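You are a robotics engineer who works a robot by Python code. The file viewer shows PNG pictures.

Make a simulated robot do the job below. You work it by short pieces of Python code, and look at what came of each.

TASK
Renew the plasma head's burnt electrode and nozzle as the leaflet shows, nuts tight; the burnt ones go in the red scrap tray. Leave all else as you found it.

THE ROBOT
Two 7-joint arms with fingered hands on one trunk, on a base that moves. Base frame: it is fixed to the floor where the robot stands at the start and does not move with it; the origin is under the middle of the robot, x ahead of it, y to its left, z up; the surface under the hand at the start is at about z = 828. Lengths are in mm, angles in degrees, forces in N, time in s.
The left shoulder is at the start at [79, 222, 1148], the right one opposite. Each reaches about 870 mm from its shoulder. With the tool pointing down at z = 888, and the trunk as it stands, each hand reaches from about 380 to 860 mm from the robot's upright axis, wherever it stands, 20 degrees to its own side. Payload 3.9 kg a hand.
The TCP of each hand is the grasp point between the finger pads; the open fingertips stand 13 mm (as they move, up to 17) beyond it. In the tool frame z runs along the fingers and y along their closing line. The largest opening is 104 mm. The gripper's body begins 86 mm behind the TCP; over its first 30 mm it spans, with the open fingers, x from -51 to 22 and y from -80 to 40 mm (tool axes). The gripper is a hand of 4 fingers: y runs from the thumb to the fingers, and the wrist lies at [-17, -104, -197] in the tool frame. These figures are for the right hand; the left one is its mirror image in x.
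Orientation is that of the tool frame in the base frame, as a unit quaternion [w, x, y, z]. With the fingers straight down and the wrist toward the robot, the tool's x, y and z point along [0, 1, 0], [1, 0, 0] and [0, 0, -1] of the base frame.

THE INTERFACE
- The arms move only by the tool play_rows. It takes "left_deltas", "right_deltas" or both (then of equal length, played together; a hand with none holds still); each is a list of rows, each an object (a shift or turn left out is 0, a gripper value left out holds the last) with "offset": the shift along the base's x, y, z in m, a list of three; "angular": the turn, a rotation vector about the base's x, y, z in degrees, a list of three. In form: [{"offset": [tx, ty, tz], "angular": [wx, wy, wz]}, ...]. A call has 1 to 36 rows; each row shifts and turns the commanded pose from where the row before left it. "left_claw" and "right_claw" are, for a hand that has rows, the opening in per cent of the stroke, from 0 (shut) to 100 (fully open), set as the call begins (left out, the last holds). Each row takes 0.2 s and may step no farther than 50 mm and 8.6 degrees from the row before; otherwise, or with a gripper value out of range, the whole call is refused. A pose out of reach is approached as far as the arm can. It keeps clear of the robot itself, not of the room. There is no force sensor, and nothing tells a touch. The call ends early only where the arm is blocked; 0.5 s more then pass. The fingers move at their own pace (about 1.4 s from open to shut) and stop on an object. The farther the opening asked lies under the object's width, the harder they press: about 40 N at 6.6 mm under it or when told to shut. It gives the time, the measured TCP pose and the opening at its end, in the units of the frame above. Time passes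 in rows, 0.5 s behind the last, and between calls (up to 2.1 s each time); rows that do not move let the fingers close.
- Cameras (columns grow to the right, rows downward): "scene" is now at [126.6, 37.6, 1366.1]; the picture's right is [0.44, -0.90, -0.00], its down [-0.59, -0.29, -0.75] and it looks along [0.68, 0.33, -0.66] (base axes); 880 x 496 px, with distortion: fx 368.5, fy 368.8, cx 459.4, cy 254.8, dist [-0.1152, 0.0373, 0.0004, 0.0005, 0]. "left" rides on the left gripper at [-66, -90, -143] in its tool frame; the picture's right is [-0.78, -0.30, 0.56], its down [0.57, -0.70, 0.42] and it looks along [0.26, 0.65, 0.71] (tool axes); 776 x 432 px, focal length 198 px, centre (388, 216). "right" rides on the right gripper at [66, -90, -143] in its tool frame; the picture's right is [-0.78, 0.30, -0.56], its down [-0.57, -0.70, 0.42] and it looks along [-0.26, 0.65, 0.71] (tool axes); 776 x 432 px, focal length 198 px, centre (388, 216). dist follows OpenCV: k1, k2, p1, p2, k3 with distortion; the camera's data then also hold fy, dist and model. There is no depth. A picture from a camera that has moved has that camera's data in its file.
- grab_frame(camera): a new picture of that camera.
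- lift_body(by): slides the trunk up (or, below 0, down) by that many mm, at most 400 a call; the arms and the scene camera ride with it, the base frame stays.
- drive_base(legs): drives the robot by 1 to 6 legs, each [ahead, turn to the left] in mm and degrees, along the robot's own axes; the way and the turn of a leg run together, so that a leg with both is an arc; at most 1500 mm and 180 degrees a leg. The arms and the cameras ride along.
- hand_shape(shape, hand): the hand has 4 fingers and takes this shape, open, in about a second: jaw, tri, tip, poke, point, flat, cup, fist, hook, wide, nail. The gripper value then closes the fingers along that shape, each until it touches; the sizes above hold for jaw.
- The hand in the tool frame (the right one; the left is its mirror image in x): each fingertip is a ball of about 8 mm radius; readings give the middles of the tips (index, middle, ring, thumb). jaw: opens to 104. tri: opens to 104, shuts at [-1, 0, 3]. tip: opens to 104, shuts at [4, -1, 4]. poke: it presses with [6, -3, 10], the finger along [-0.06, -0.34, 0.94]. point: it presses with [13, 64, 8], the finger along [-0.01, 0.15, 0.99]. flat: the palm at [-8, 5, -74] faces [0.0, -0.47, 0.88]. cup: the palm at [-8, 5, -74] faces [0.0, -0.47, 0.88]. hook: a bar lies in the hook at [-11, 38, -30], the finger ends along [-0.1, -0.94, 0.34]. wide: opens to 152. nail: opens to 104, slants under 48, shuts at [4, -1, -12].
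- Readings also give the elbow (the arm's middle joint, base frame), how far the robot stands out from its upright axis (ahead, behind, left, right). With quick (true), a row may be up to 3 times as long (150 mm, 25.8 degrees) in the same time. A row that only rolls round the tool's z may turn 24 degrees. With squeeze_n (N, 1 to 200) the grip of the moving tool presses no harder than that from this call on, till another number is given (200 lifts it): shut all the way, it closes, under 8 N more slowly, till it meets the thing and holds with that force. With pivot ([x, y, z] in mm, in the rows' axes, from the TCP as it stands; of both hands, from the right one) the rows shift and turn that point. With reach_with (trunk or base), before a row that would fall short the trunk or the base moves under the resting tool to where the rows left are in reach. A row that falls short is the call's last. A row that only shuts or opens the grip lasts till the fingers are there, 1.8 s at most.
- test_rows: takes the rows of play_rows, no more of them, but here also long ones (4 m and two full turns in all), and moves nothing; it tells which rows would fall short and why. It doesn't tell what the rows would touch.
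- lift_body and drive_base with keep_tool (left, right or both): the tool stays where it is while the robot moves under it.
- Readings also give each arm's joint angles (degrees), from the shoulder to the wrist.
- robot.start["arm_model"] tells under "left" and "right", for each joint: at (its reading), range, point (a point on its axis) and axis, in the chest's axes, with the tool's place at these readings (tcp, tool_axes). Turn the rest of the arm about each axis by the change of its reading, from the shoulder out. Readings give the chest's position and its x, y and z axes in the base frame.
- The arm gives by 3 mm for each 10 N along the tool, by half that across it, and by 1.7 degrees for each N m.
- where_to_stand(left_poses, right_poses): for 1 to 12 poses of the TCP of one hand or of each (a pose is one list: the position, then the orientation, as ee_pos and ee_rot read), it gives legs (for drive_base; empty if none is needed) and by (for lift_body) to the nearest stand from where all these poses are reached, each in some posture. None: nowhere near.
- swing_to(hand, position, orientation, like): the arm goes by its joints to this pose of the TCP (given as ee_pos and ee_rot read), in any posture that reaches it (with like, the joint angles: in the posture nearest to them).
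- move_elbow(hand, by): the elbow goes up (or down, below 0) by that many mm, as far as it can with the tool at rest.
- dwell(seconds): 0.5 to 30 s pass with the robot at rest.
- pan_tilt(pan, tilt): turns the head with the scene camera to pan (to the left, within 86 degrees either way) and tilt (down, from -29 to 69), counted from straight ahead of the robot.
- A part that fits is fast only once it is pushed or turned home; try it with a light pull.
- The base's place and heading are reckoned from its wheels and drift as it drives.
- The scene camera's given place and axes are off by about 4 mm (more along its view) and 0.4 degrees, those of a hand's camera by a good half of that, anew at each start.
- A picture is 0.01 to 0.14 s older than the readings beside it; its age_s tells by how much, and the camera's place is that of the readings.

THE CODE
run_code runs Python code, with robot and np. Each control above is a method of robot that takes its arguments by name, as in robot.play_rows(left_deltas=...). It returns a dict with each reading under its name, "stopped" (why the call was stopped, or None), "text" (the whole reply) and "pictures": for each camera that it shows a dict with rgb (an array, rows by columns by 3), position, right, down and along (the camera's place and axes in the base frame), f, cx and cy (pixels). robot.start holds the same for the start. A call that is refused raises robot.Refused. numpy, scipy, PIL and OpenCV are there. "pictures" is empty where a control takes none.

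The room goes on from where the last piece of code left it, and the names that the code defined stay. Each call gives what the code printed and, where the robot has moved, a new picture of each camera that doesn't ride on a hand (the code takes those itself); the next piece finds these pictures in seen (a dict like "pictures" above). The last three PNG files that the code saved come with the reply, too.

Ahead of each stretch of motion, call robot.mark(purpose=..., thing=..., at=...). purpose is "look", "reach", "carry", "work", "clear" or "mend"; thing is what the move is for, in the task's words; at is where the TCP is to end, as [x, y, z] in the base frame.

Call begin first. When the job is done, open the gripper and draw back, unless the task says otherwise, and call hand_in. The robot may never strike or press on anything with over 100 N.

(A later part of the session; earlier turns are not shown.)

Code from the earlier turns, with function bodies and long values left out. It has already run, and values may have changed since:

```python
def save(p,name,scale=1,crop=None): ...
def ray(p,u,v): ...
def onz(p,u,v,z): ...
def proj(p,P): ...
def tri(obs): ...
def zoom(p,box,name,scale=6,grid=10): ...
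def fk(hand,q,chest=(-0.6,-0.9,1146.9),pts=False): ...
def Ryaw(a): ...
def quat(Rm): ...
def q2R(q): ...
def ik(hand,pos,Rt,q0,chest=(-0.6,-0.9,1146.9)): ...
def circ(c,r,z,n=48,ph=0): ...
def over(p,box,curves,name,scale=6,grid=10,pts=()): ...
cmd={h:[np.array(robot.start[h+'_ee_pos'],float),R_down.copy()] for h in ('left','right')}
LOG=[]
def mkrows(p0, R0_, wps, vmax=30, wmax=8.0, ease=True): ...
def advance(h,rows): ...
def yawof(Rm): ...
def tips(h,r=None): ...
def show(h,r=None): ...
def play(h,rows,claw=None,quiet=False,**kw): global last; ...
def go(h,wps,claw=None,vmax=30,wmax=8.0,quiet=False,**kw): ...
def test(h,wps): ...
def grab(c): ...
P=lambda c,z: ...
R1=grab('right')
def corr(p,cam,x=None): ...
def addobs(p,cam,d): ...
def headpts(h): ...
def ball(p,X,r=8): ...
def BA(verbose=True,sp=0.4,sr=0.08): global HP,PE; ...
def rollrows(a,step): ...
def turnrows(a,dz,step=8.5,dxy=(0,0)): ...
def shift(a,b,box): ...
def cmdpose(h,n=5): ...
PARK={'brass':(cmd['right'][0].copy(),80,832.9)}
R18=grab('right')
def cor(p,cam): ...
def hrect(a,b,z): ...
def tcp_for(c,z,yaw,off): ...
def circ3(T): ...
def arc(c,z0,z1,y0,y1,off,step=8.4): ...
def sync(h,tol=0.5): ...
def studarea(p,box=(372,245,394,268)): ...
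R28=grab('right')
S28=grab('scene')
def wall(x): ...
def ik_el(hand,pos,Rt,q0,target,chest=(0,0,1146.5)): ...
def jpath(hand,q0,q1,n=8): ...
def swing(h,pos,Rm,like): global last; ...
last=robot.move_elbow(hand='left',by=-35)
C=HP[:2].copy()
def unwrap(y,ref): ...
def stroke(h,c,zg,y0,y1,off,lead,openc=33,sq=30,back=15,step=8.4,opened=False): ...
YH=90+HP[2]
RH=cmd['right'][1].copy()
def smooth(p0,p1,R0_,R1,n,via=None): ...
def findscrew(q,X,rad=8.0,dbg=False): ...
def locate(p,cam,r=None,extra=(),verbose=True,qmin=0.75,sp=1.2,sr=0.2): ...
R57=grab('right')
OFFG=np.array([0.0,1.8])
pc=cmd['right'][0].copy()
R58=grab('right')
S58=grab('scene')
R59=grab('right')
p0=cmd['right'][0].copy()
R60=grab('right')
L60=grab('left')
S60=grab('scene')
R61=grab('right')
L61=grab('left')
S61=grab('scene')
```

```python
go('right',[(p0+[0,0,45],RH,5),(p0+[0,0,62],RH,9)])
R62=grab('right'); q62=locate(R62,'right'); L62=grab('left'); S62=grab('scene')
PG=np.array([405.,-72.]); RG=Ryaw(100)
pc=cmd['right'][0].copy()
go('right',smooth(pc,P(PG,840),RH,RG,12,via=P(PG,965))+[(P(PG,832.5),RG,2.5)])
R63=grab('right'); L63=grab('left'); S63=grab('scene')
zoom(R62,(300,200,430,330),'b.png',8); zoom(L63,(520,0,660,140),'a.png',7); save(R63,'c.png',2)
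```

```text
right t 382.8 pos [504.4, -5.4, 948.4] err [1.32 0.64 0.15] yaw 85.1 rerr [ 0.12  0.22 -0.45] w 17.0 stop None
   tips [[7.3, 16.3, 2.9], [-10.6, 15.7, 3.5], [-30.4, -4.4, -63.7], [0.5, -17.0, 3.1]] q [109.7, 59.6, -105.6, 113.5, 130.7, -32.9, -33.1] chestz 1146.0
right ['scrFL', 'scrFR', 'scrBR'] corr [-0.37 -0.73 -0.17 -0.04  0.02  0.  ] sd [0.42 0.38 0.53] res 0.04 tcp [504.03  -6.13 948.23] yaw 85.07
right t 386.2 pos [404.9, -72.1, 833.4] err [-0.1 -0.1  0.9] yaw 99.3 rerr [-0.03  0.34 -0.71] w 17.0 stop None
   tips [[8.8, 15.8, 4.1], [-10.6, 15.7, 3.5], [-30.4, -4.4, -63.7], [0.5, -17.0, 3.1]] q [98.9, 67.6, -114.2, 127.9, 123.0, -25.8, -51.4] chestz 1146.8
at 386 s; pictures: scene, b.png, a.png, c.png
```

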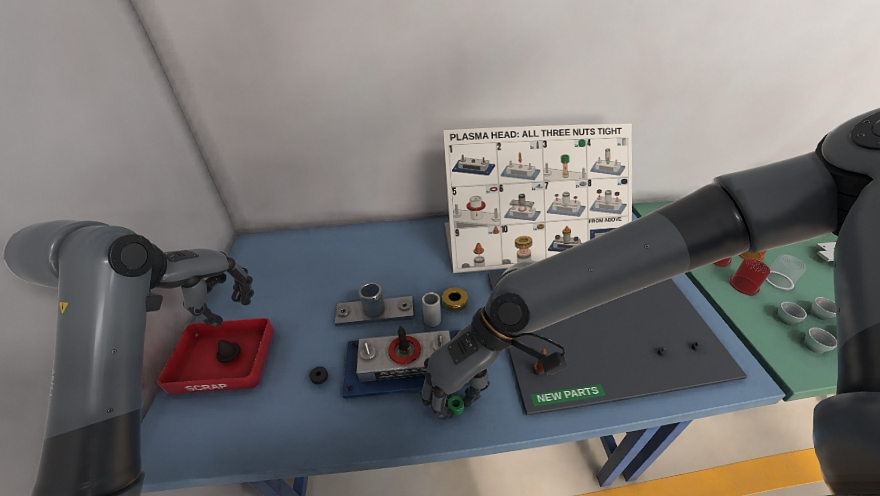

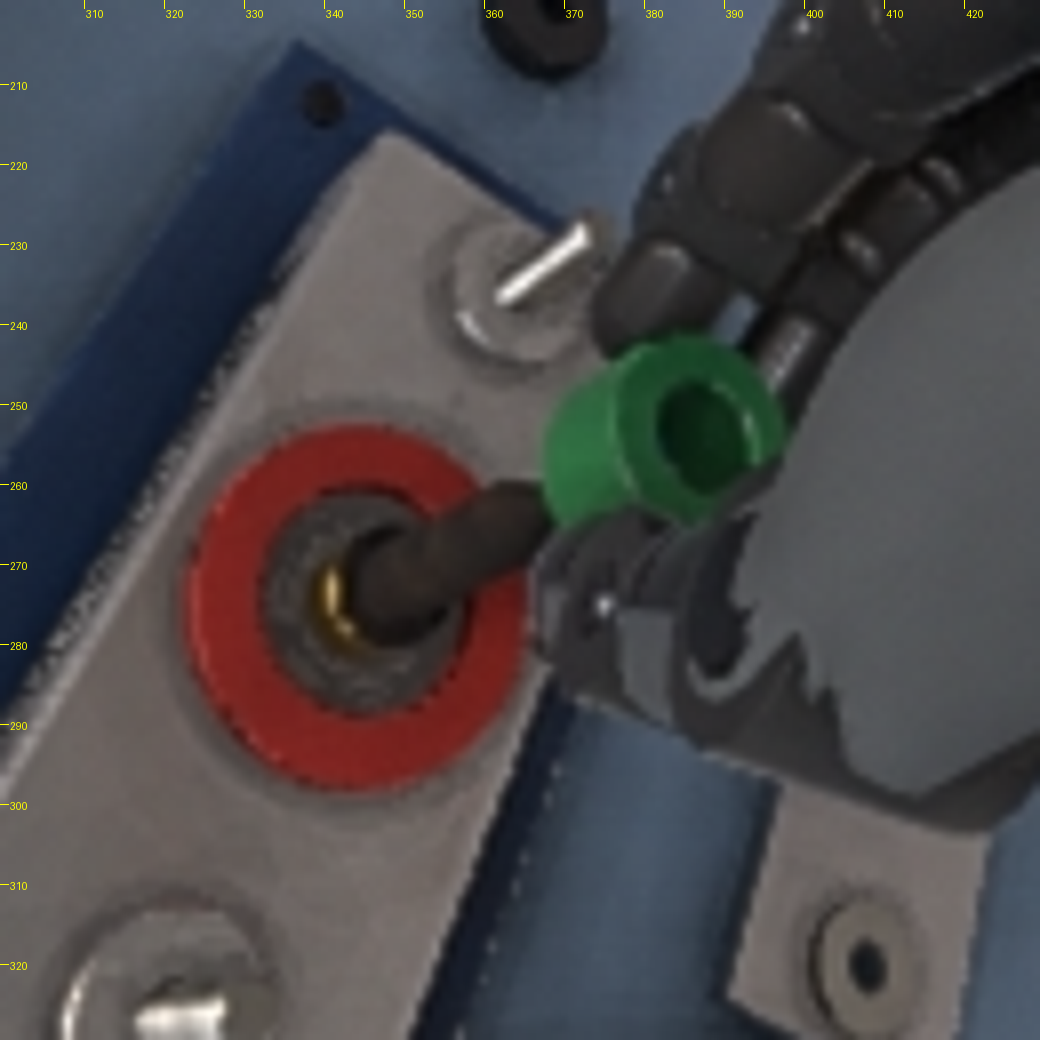

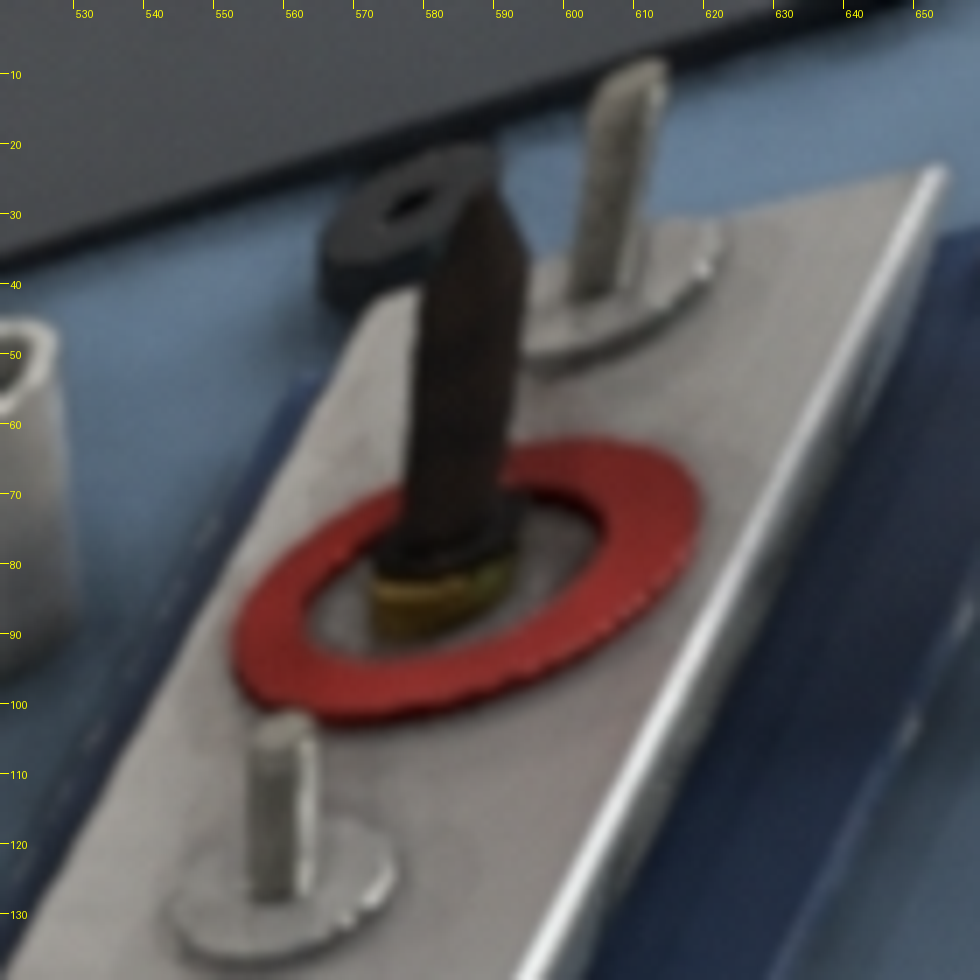

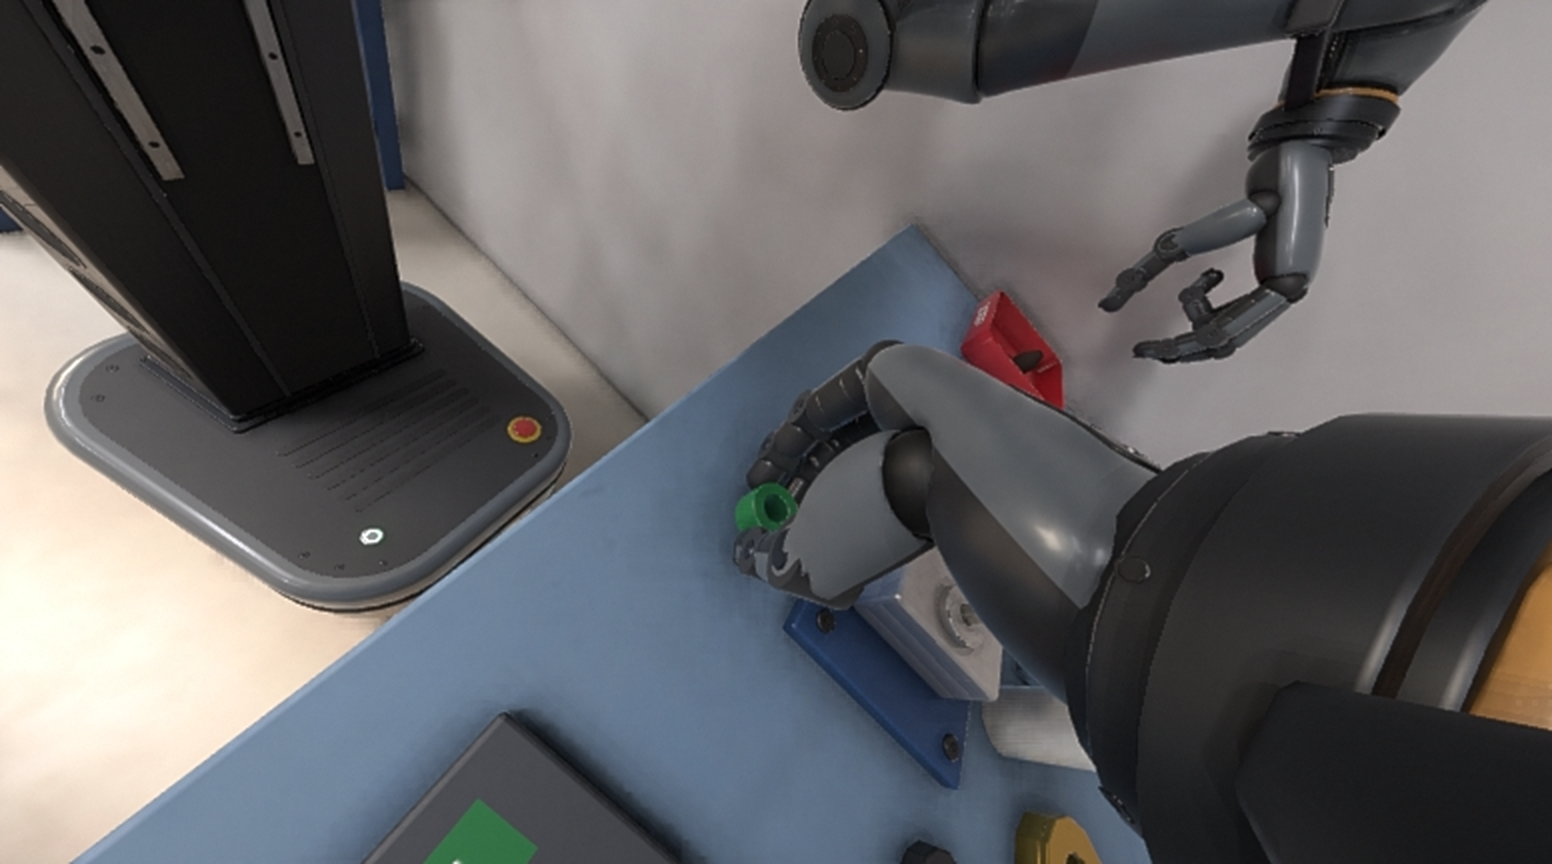

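```python
PARK['green']=(cmd['right'][0].copy(),RG.copy(),833.2)
robot.mark(purpose="clear",thing="green ring",at=[405,-72,865])
play('right',[{'offset':[0,0,0.0008]},{},{},{'offset':[0,0,0.010]},{'offset':[0,0,0.022]}],claw=32,quiet=True)
R64=grab('right')
zoom(R28,(95,215,180,290),'a.png',12,5); zoom(S28,(525,340,560,380),'b.png',20,5); zoom(R18,(415,320,480,355),'c.png',14,5)
```

```text
at 389 s; pictures: scene, a.png, b.png, c.png
```

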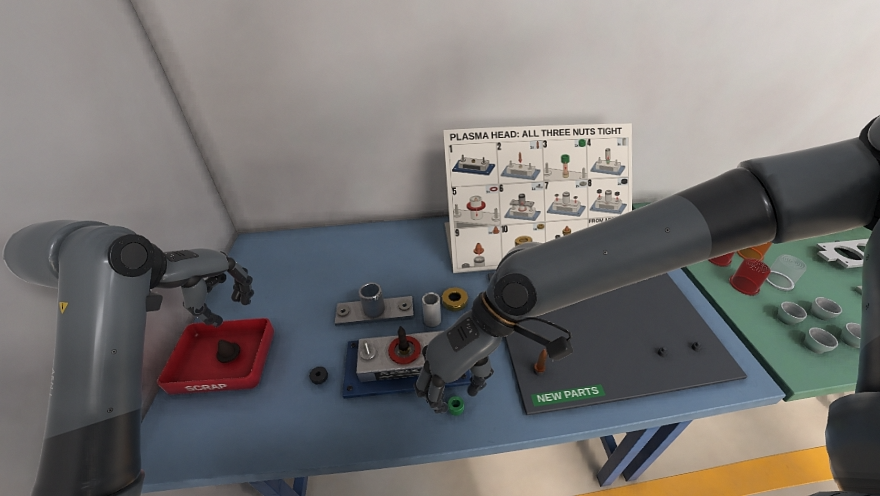

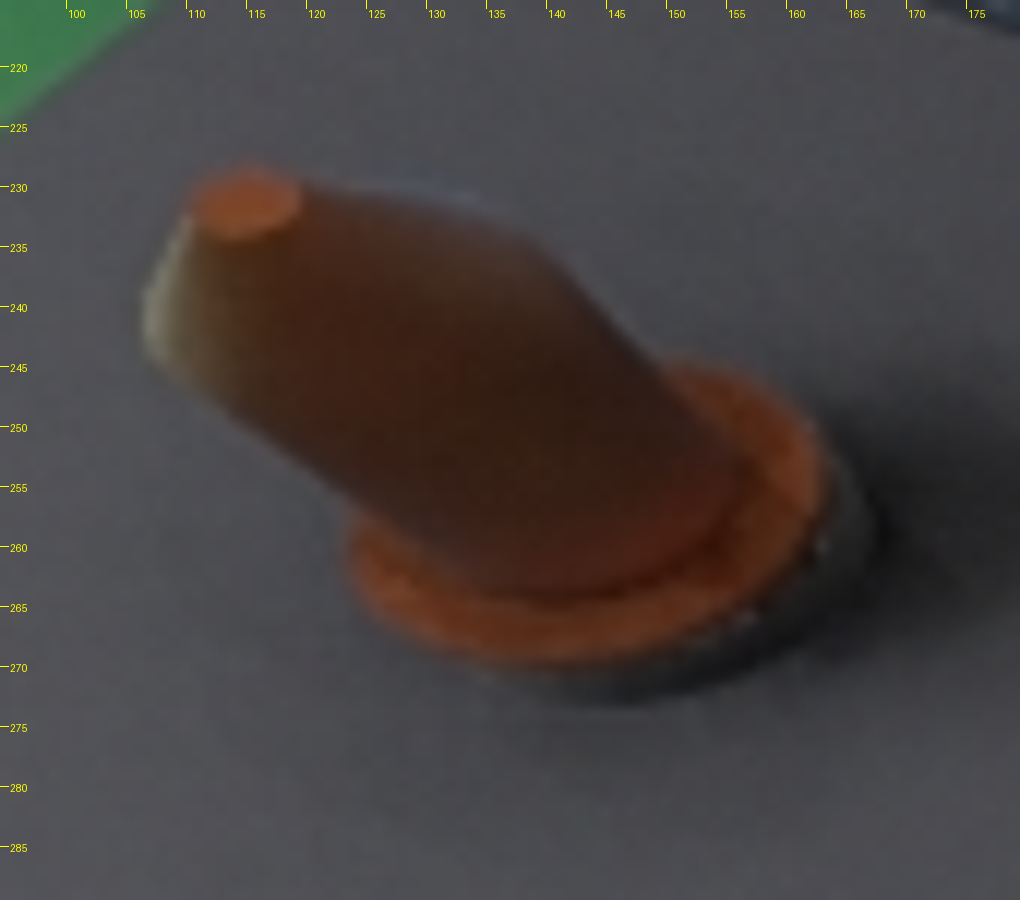

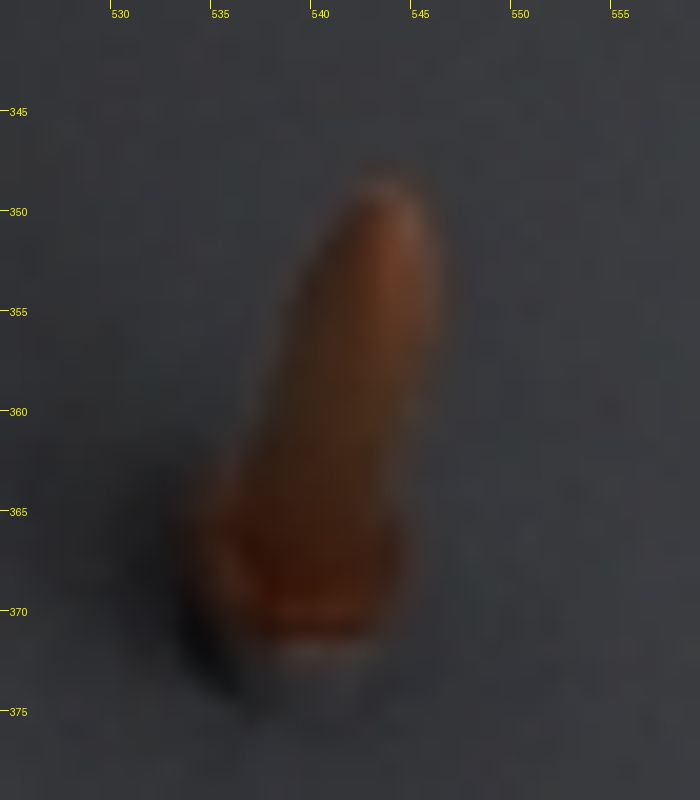

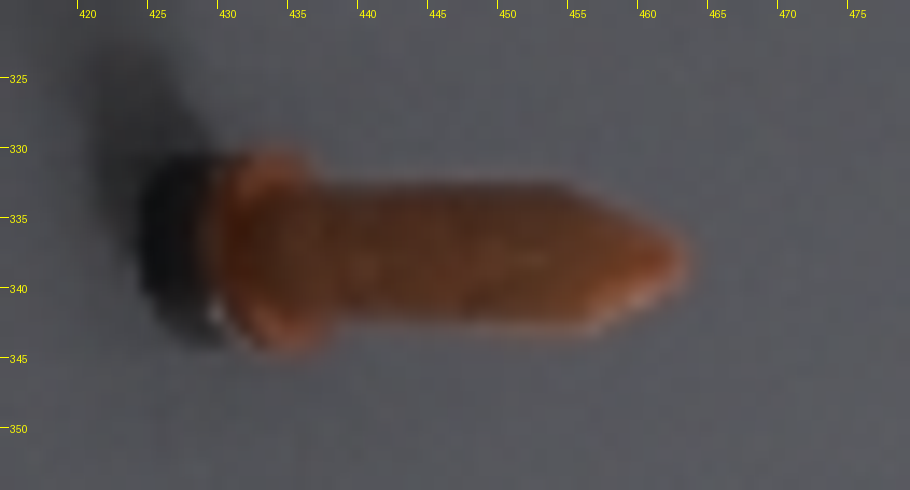

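```python
def rd(t):
    return min(LOG,key=lambda l:abs(l['t']-t))
q28=locate(R28,'right',rd(196.8)); q18=cor(R18,'right'); q1=cor(R1,'right'); s28=locate(S28,'scene',rd(196.8)) if False else corr(S28,'scene')
ET,res=tri([(q28,115,231.5),(s28,544,349.3),(q18,462.3,338),(q1,453,406)]); print('tip',ET,res)
EC,res=tri([(q28,143,257),(s28,539.7,366.5),(q18,434.2,337.2),(q1,426.7,397.3)]); print('collar',EC,res)
E=(ET[:2]+EC[:2])/2
cv=[circ(E,8.7,EC[2]),circ(E,8.7,EC[2]-3),circ(E,6,EC[2]),circ(E,6,ET[2]-11),circ(E,8.7,828),circ(E,1.5,ET[2])]
over(q28,(95,215,180,290),cv,'a.png',12,5); over(q18,(415,320,480,355),cv,'b.png',14,5)
```

```text
right ['scrFR', 'scrBR'] corr [ 0.62 -0.52  0.05 -0.01 -0.   -0.02] sd [0.44 0.65 0.78] res 0.08 tcp [ 595.12 -190.92  904.25] yaw 74.69
tip [ 436.31 -219.82  889.1 ] [0.2, 0.0, 0.0, 0.1]
collar [ 436.38 -220.03  840.03] [0.6, 0.6, 0.3, 0.8]
at 389 s; pictures: a.png, b.png
```

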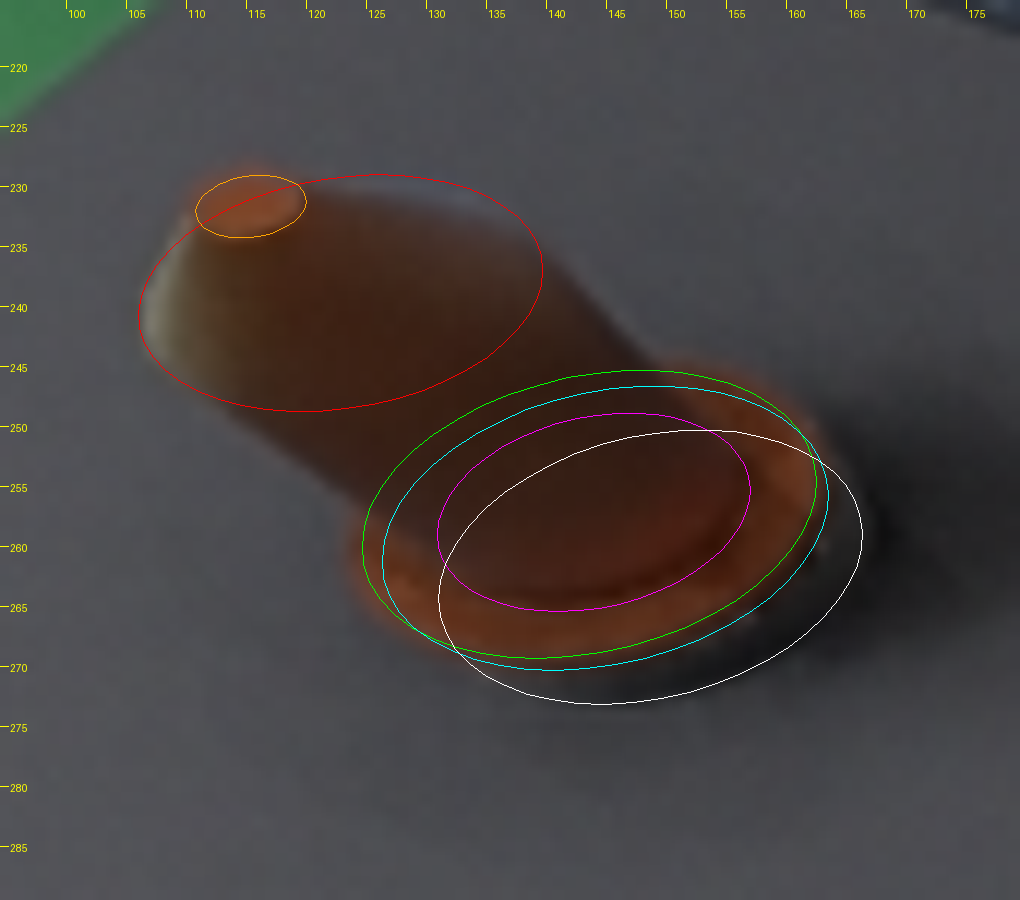

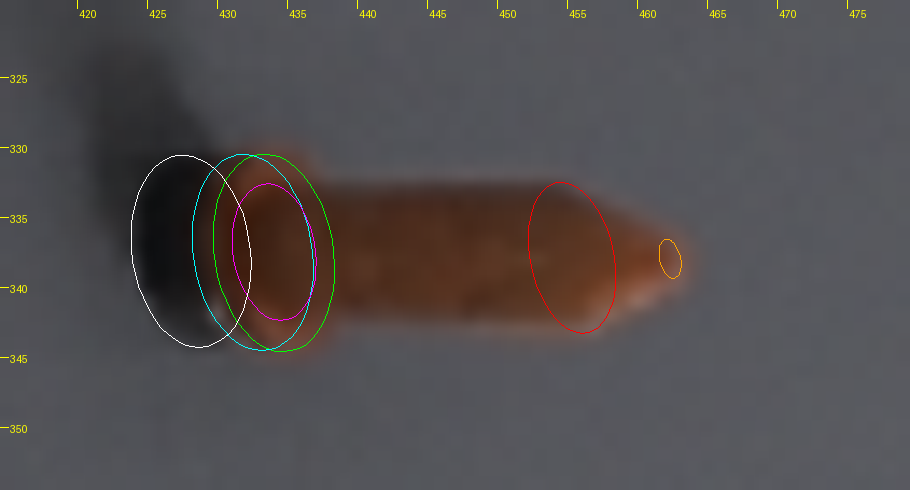

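```python
OFFE=np.array([-0.7,2.6])
robot.mark(purpose="reach",thing="new electrode",at=[436,-222,915])
sync('right'); pc=cmd['right'][0].copy()
go('right',smooth(pc,tcp_for(E,915,YH,OFFE),RG,RH,9,via=(410,-120,945)),claw=26)
R65=grab('right')
robot.mark(purpose="reach",thing="burnt electrode",at=[502,-3,903])
cmd['left'][0]=cmdpose('left')
go('left',[(np.array([562,215,932.]),Ryaw(-37),18)],claw=26)
print(last['left_elbow'],last['stands out'])
zoom(R65,(300,200,430,330),'b.png',8)
```

```text
right t 390.7 pos [435.2, -221.1, 914.9] err [-0.24  1.36 -0.1 ] yaw 85.0 rerr [ 0.24  0.22 -0.57] w 26.4 stop None
   tips [[9.1, 21.0, 4.2], [-10.6, 20.7, 4.6], [-29.6, -6.8, -54.2], [-0.2, -22.0, 3.2]] q [103.4, 97.8, -112.4, 127.5, 133.2, -45.2, -60.9] chestz 1146.8
left t 391.8 pos [562.7, 216.8, 931.7] err [ 0.7  1.8 -0.3] yaw -37.3 rerr [-0.05 -0.41 -0.28] w 23.9 stop None
   tips [[-8.8, 20.9, 3.8], [11.5, 18.9, 3.3], [29.3, -7.3, -54.4], [-0.4, -18.2, 1.8]] q [22.2, 20.4, 0.4, 117.0, 39.6, -99.6, -11.8] chestz 1146.8
[214.0, 316.6, 909.8] [622.0, 235.0, 379.0, 561.0]
at 392 s; pictures: scene, b.png
```

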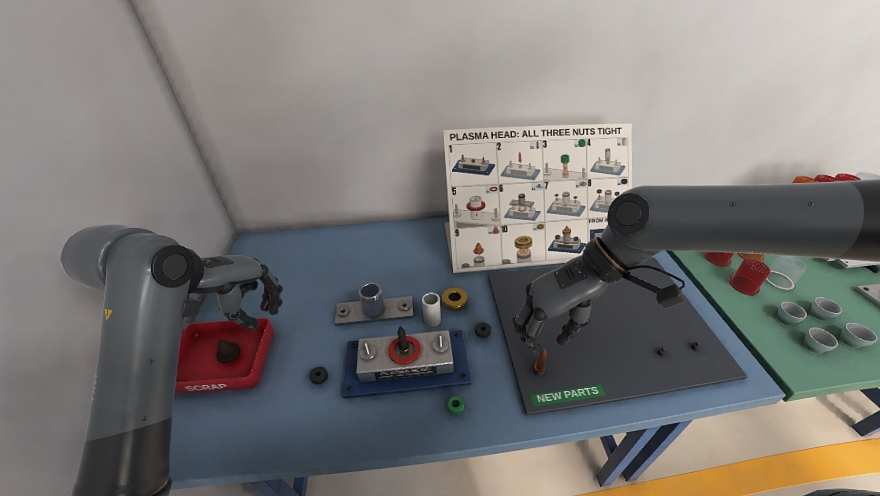

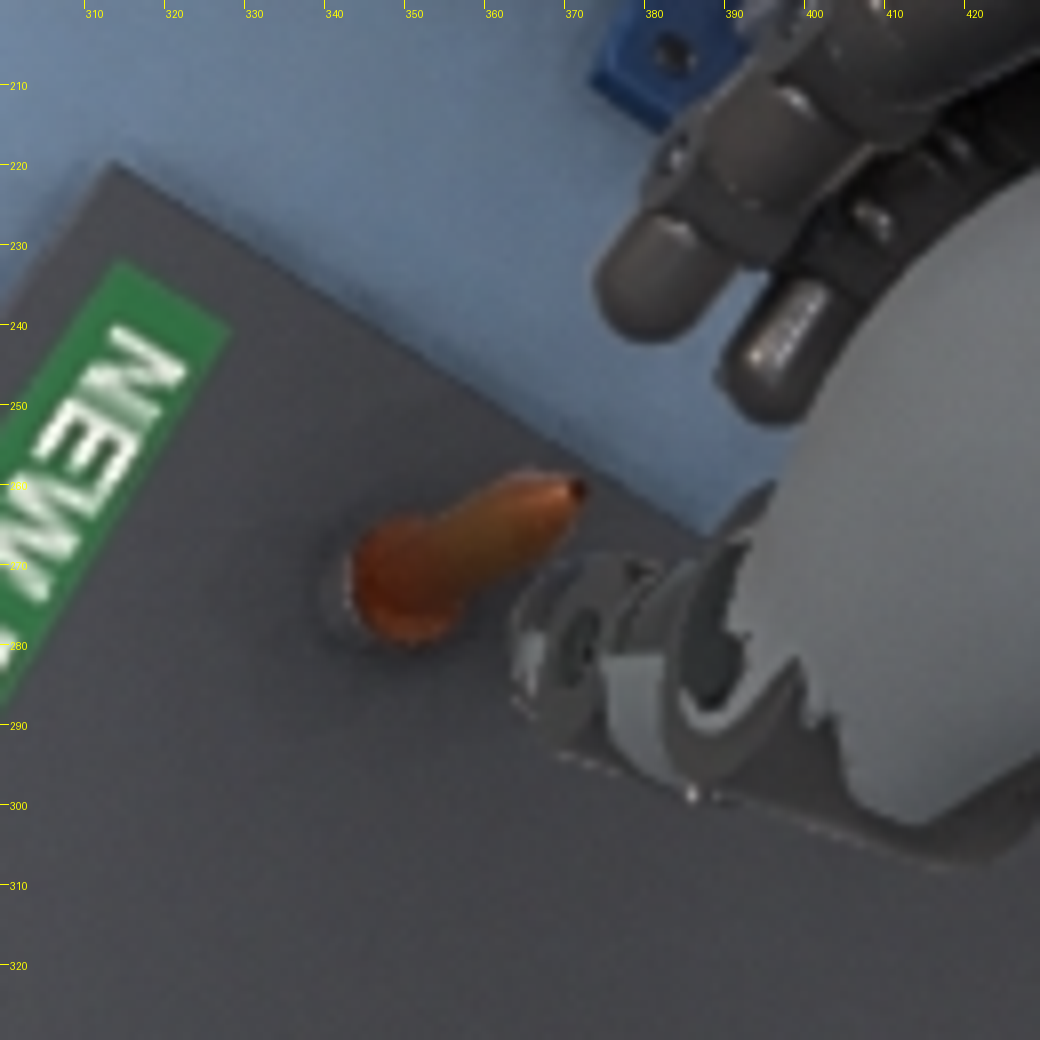

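```python
OFFEL=np.array([0.9,2.6]); YL=-45
go('left',[(np.array([530,90,938.]),Ryaw(-42),28),(tcp_for(C,943,YL,OFFEL),Ryaw(YL),20),(tcp_for(C,930,YL,OFFEL),Ryaw(YL),7)])
print(last['left_elbow'],last['stands out'],cmdpose('left'),cmd['left'][0])
L66=grab('left'); l66=locate(L66,'left'); R66=grab('right')
over(l66,(340,180,500,380),[circ(C,6,910),circ(C,1.5,921.5),circ(C,8.7,873.5),circ(C,26,864)],'a.png',6); save(R66,'b.png',2)
```

```text
left t 394.5 pos [499.7, -3.6, 928.9] err [-1.03 -0.2  -1.1 ] yaw -45.2 rerr [ 0.09 -0.21 -0.18] w 26.7 stop None
   tips [[-8.6, 21.7, 4.0], [11.2, 21.5, 3.9], [29.8, -6.4, -54.3], [0.3, -22.8, 2.7]] q [27.7, 14.9, -31.3, 122.7, 28.9, -95.8, 10.6] chestz 1146.5
[237.6, 269.6, 908.2] [558.0, 235.0, 340.0, 561.0] [500.24  -3.31 929.83] [500.73  -3.4  930.  ]
left ['scrFL', 'scrFR'] corr [ 1.2  -1.48  0.2  -0.1  -0.05  0.06] sd [0.38 0.42 0.49] res 0.05 tcp [500.9   -5.08 929.1 ] yaw -45.12
at 395 s; pictures: scene, a.png, b.png
```

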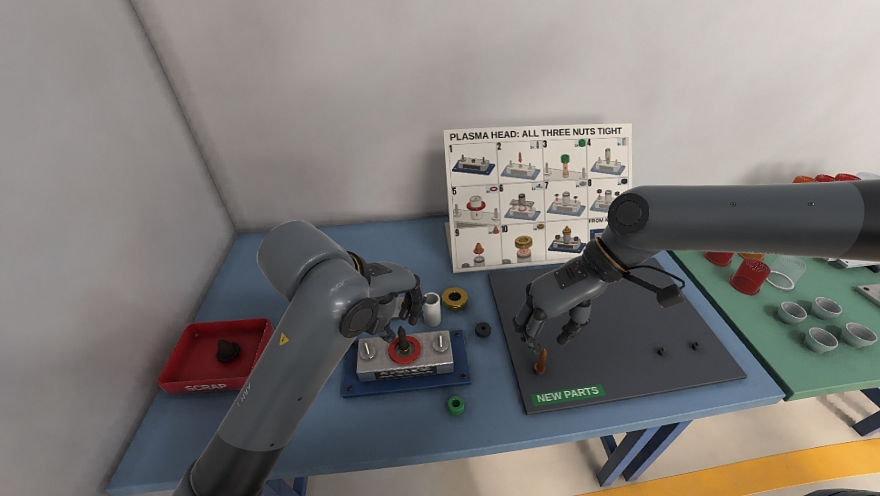

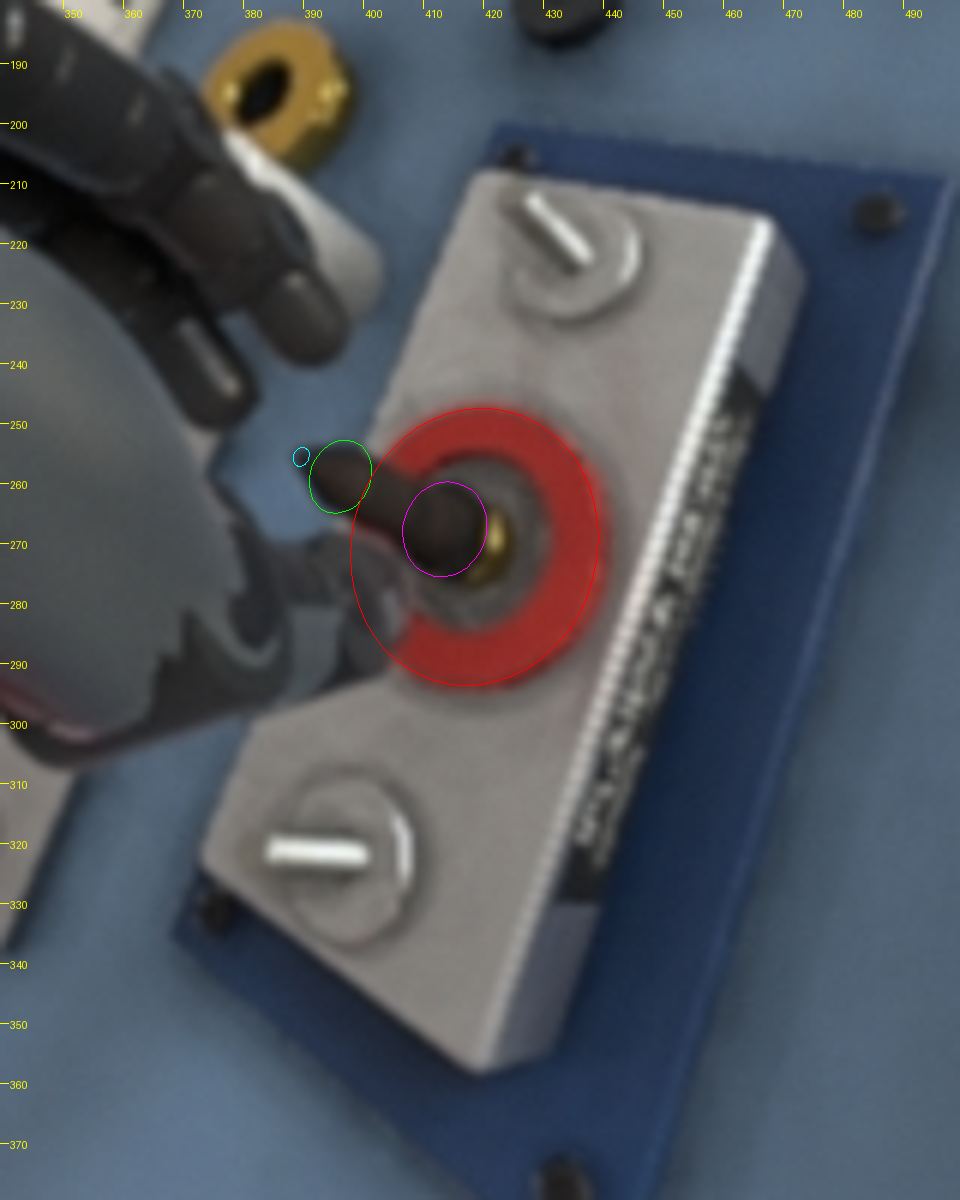

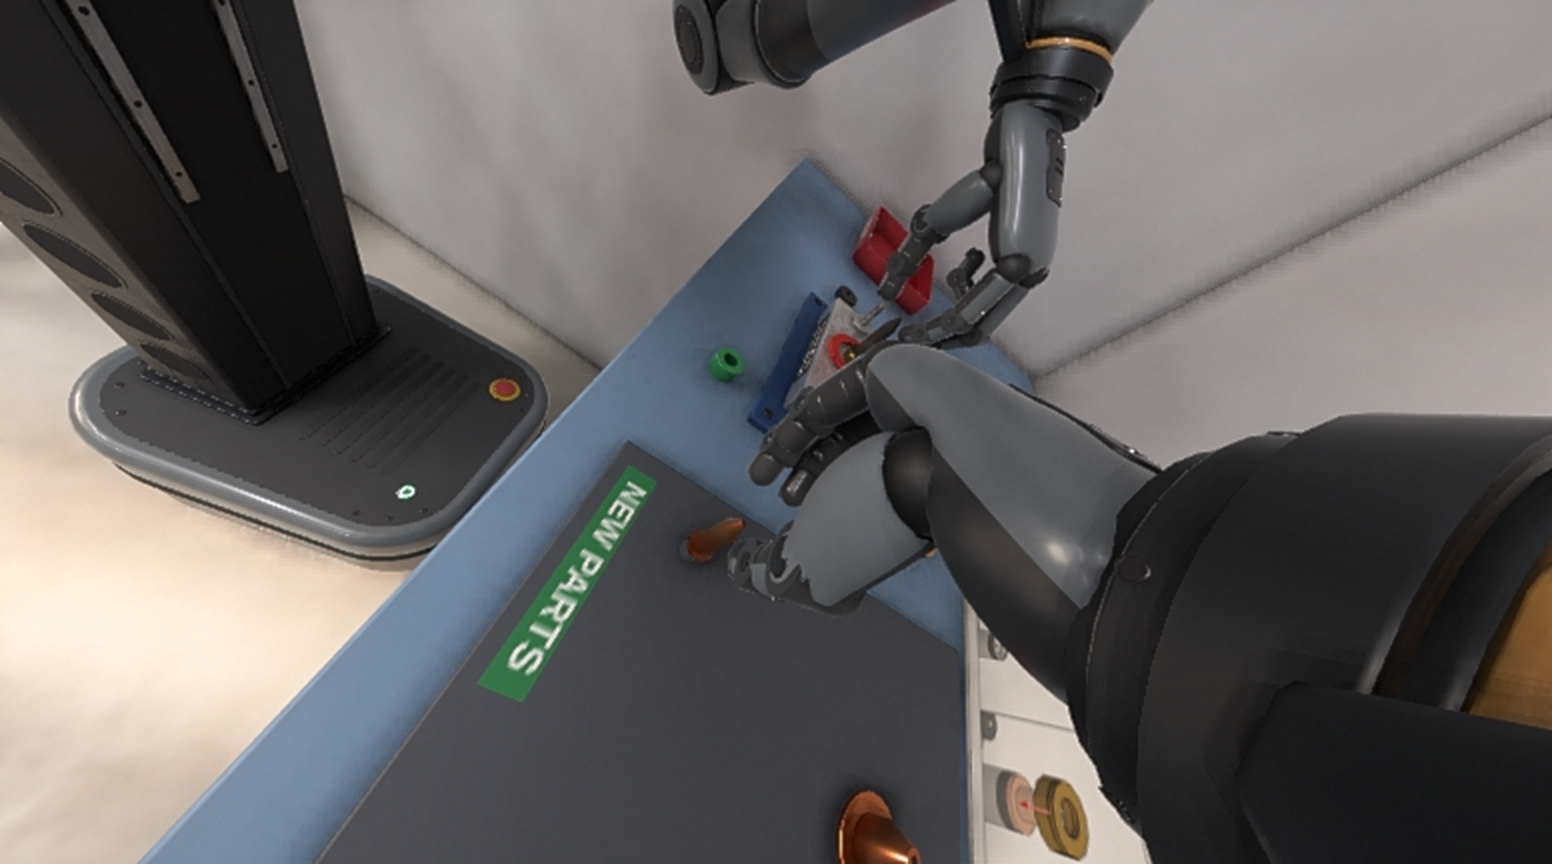

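```python
import inspect
print(cmd)
pl=grab('left'); pr=grab('right')
save(pl,'a_left.png'); save(pr,'a_right.png')
print(last.keys())
print(last['text'])
```

```text
{'left': [array([500.73,  -3.4 , 930.  ]), array([[ 0.71,  0.71,  0.  ],
       [ 0.71, -0.71, -0.  ],
       [-0.  , -0.  , -1.  ]])], 'right': [array([ 435.44, -222.46,  915.  ]), array([[-1.  ,  0.08,  0.  ],
       [ 0.08,  1.  ,  0.  ],
       [ 0.  ,  0.  , -1.  ]])]}
dict_keys(['stopped', 'text', 't', 'left_ee_pos', 'left_ee_rot', 'left_grip_width', 'left_shape', 'left_fingertips', 'left_joint angles', 'left_elbow', 'right_ee_pos', 'right_ee_rot', 'right_grip_width', 'right_shape', 'right_fingertips', 'right_joint angles', 'right_elbow', "left joints allow a turn about the tool's z of", 'trunk travel left (down, up)', 'robot x, y, heading', 'stands out', 'chest position', 'chest axes', 'head pan, tilt', 'pictures'])
t: 394.5
left_ee_pos: [499.7, -3.6, 928.9]
left_ee_rot: [0.0, 0.924, 0.381, 0.002]
left_grip_width: 26.7
left_shape: tri
left_fingertips: [[-8.6, 21.7, 4.0], [11.2, 21.5, 3.9], [29.8, -6.4, -54.3], [0.3, -22.8, 2.7]]
left_joint angles: [27.7, 14.9, -31.3, 122.7, 28.9, -95.8, 10.6]
left_elbow: [237.6, 269.6, 908.2]
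right_ee_pos: [435.4, -220.9, 914.9]
right_ee_rot: [-0.001, 0.043, 0.999, 0.001]
right_grip_width: 26.4
right_shape: tri
right_fingertips: [[9.1, 21.0, 4.2], [-10.6, 20.7, 4.6], [-29.6, -6.8, -54.2], [-0.2, -22.0, 3.2]]
right_joint angles: [103.5, 97.7, -112.4, 127.5, 133.1, -45.2, -60.8]
right_elbow: [165.7, -481.3, 1260.9]
left joints allow a turn about the tool's z of: [210.0, -60.0]
trunk travel left (down, up): [-599.0, 341.0]
robot x, y, heading: [4.0, -0.5, 0.2]
stands out: [558.0, 235.0, 340.0, 561.0]
chest position: [0.3, 0.5, 1146.5]
chest axes: [[1.0, 0.0, -0.0001], [0.0, 1.0, 0.0], [0.0001, 0.0, 1.0]]
head pan, tilt: [-11.9, 39.9]
at 395 s; pictures: a_left.png, a_right.png
```

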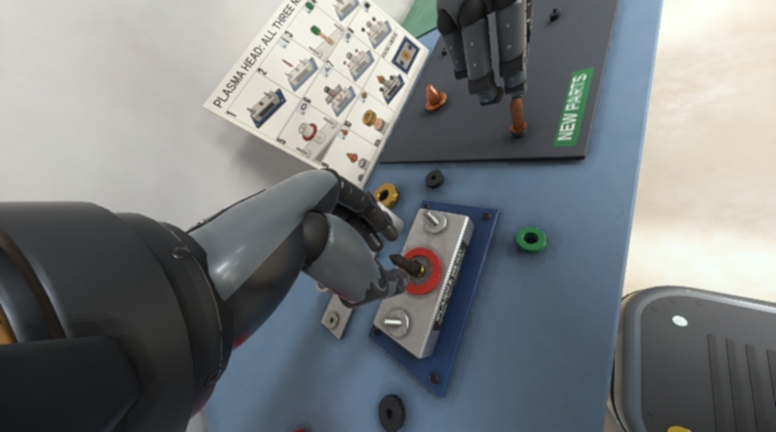

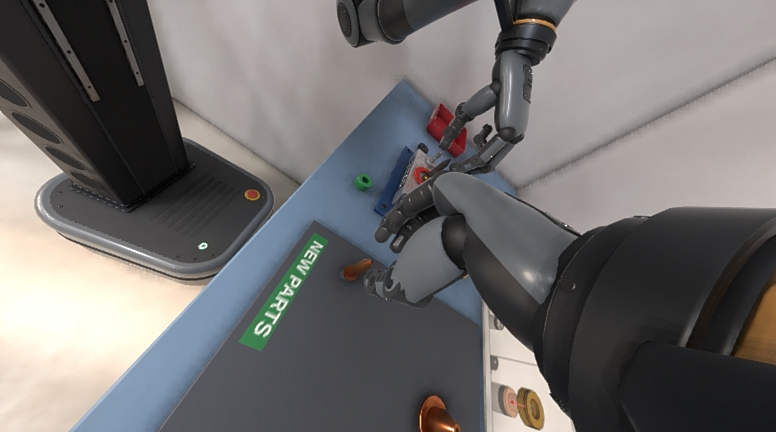

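```python
RL=Ryaw(YL)
p=cmd['left'][0].copy()
robot.mark(purpose='reach',thing='burnt electrode',at=[float(p[0]),float(p[1]),903.0])
r=go('left',[(np.array([p[0],p[1],903.5]),RL,10)])
r=play('left',[{},{},{}],claw=0,squeeze_n=18)
show('left')
L70=grab('left')
q=locate(L70,'left')
print(q['tcp'])
over(q,(350,210,470,310),[circ(C,6,910),circ(C,6,880),circ(C,26,864)],'a.png',scale=8)
S70=grab('scene'); save(S70,'b.png')
```

```text
left t 395.6 pos [501.0, -1.9, 904.2] err [0.27 1.5  0.7 ] yaw -45.1 rerr [ 0.15 -0.06 -0.08] w 26.7 stop None
   tips [[-8.6, 21.7, 4.0], [11.2, 21.5, 3.9], [29.8, -6.4, -54.3], [0.3, -22.8, 2.7]] q [25.0, 15.8, -32.8, 121.5, 27.5, -92.0, 9.5] chestz 1146.5
left t 397.7 pos [501.9, -3.2, 902.1] err [ 1.17  0.2  -1.4 ] yaw -45.1 rerr [ 0.04 -0.11 -0.08] w 2.2 stop None
   tips [[-6.7, 6.4, 4.5], [10.5, 8.5, 3.0], [30.4, -7.2, -62.4], [-0.4, -11.2, 2.3]] q [25.0, 15.8, -32.8, 121.5, 27.4, -91.9, 9.5] chestz 1146.5
left t 397.7 pos [501.9, -3.2, 902.1] err [ 1.17  0.2  -1.4 ] yaw -45.1 rerr [ 0.04 -0.11 -0.08] w 2.2 stop None
   tips [[-6.7, 6.4, 4.5], [10.5, 8.5, 3.0], [30.4, -7.2, -62.4], [-0.4, -11.2, 2.3]] q [25.0, 15.8, -32.8, 121.5, 27.4, -91.9, 9.5] chestz 1146.5
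left ['scrFL', 'scrFR'] corr [ 0.64 -0.67 -0.12 -0.03 -0.02 -0.  ] sd [0.3  0.35 0.43] res 0.03 tcp [502.54  -3.87 901.98] yaw -45.08
[502.54  -3.87 901.98]
at 398 s; pictures: scene, a.png, b.png
```

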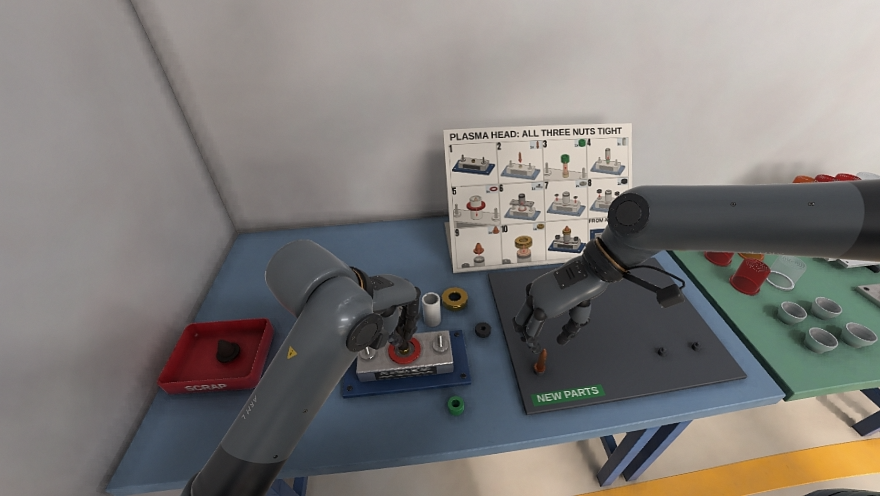

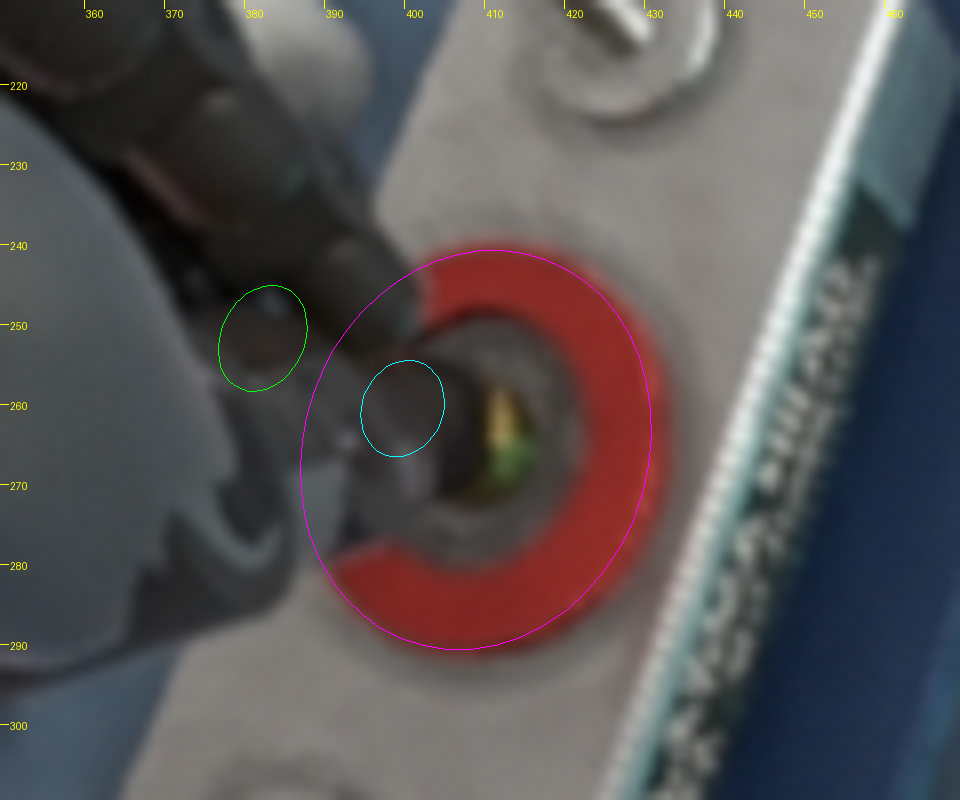

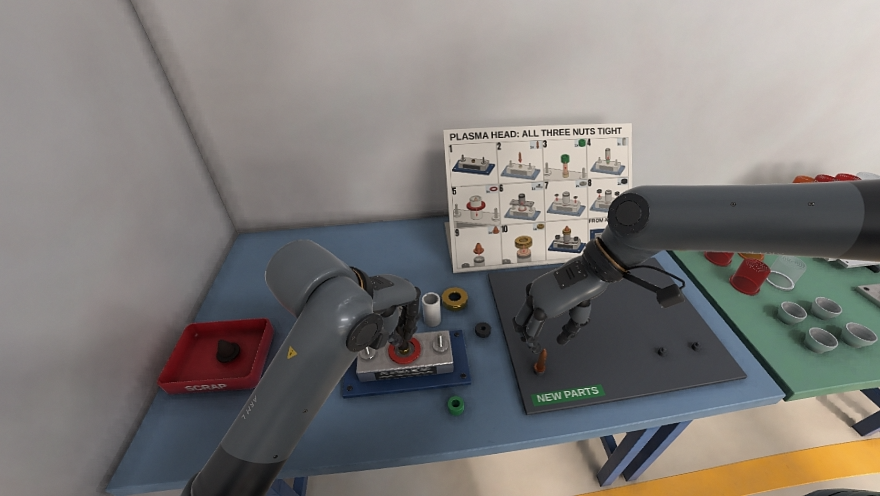

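```python
print(circ3(tips('left')) if False else '')
p=cmd['left'][0].copy()
robot.mark(purpose='work',thing='burnt electrode',at=[float(p[0]),float(p[1]),925.0])
r=go('left',[(np.array([p[0],p[1],912]),RL,3),(np.array([p[0],p[1],925]),RL,5)])
L71=grab('left')
q=locate(L71,'left')
over(q,(350,200,470,300),[circ(C,8.5,870),circ(C,26,864)],'a.png',scale=8)
S71=grab('scene'); zoom(S71,(360,290,450,380),'b.png',scale=9)
```

```text
left t 399.3 pos [500.1, -3.0, 924.8] err [-0.63  0.4  -0.2 ] yaw -45.1 rerr [ 0.04 -0.11 -0.08] w 2.6 stop None
   tips [[-6.7, 6.4, 4.5], [10.5, 8.5, 3.0], [29.8, -3.8, -64.0], [-0.4, -11.2, 2.3]] q [27.4, 15.2, -31.6, 122.5, 28.8, -95.1, 10.5] chestz 1146.5
left ['scrFL', 'scrFR'] corr [-0.13 -0.03 -0.78 -0.02 -0.01  0.08] sd [0.36 0.41 0.48] res 0.06 tcp [499.97  -3.03 924.02] yaw -45.00
at 399 s; pictures: scene, a.png, b.png
```

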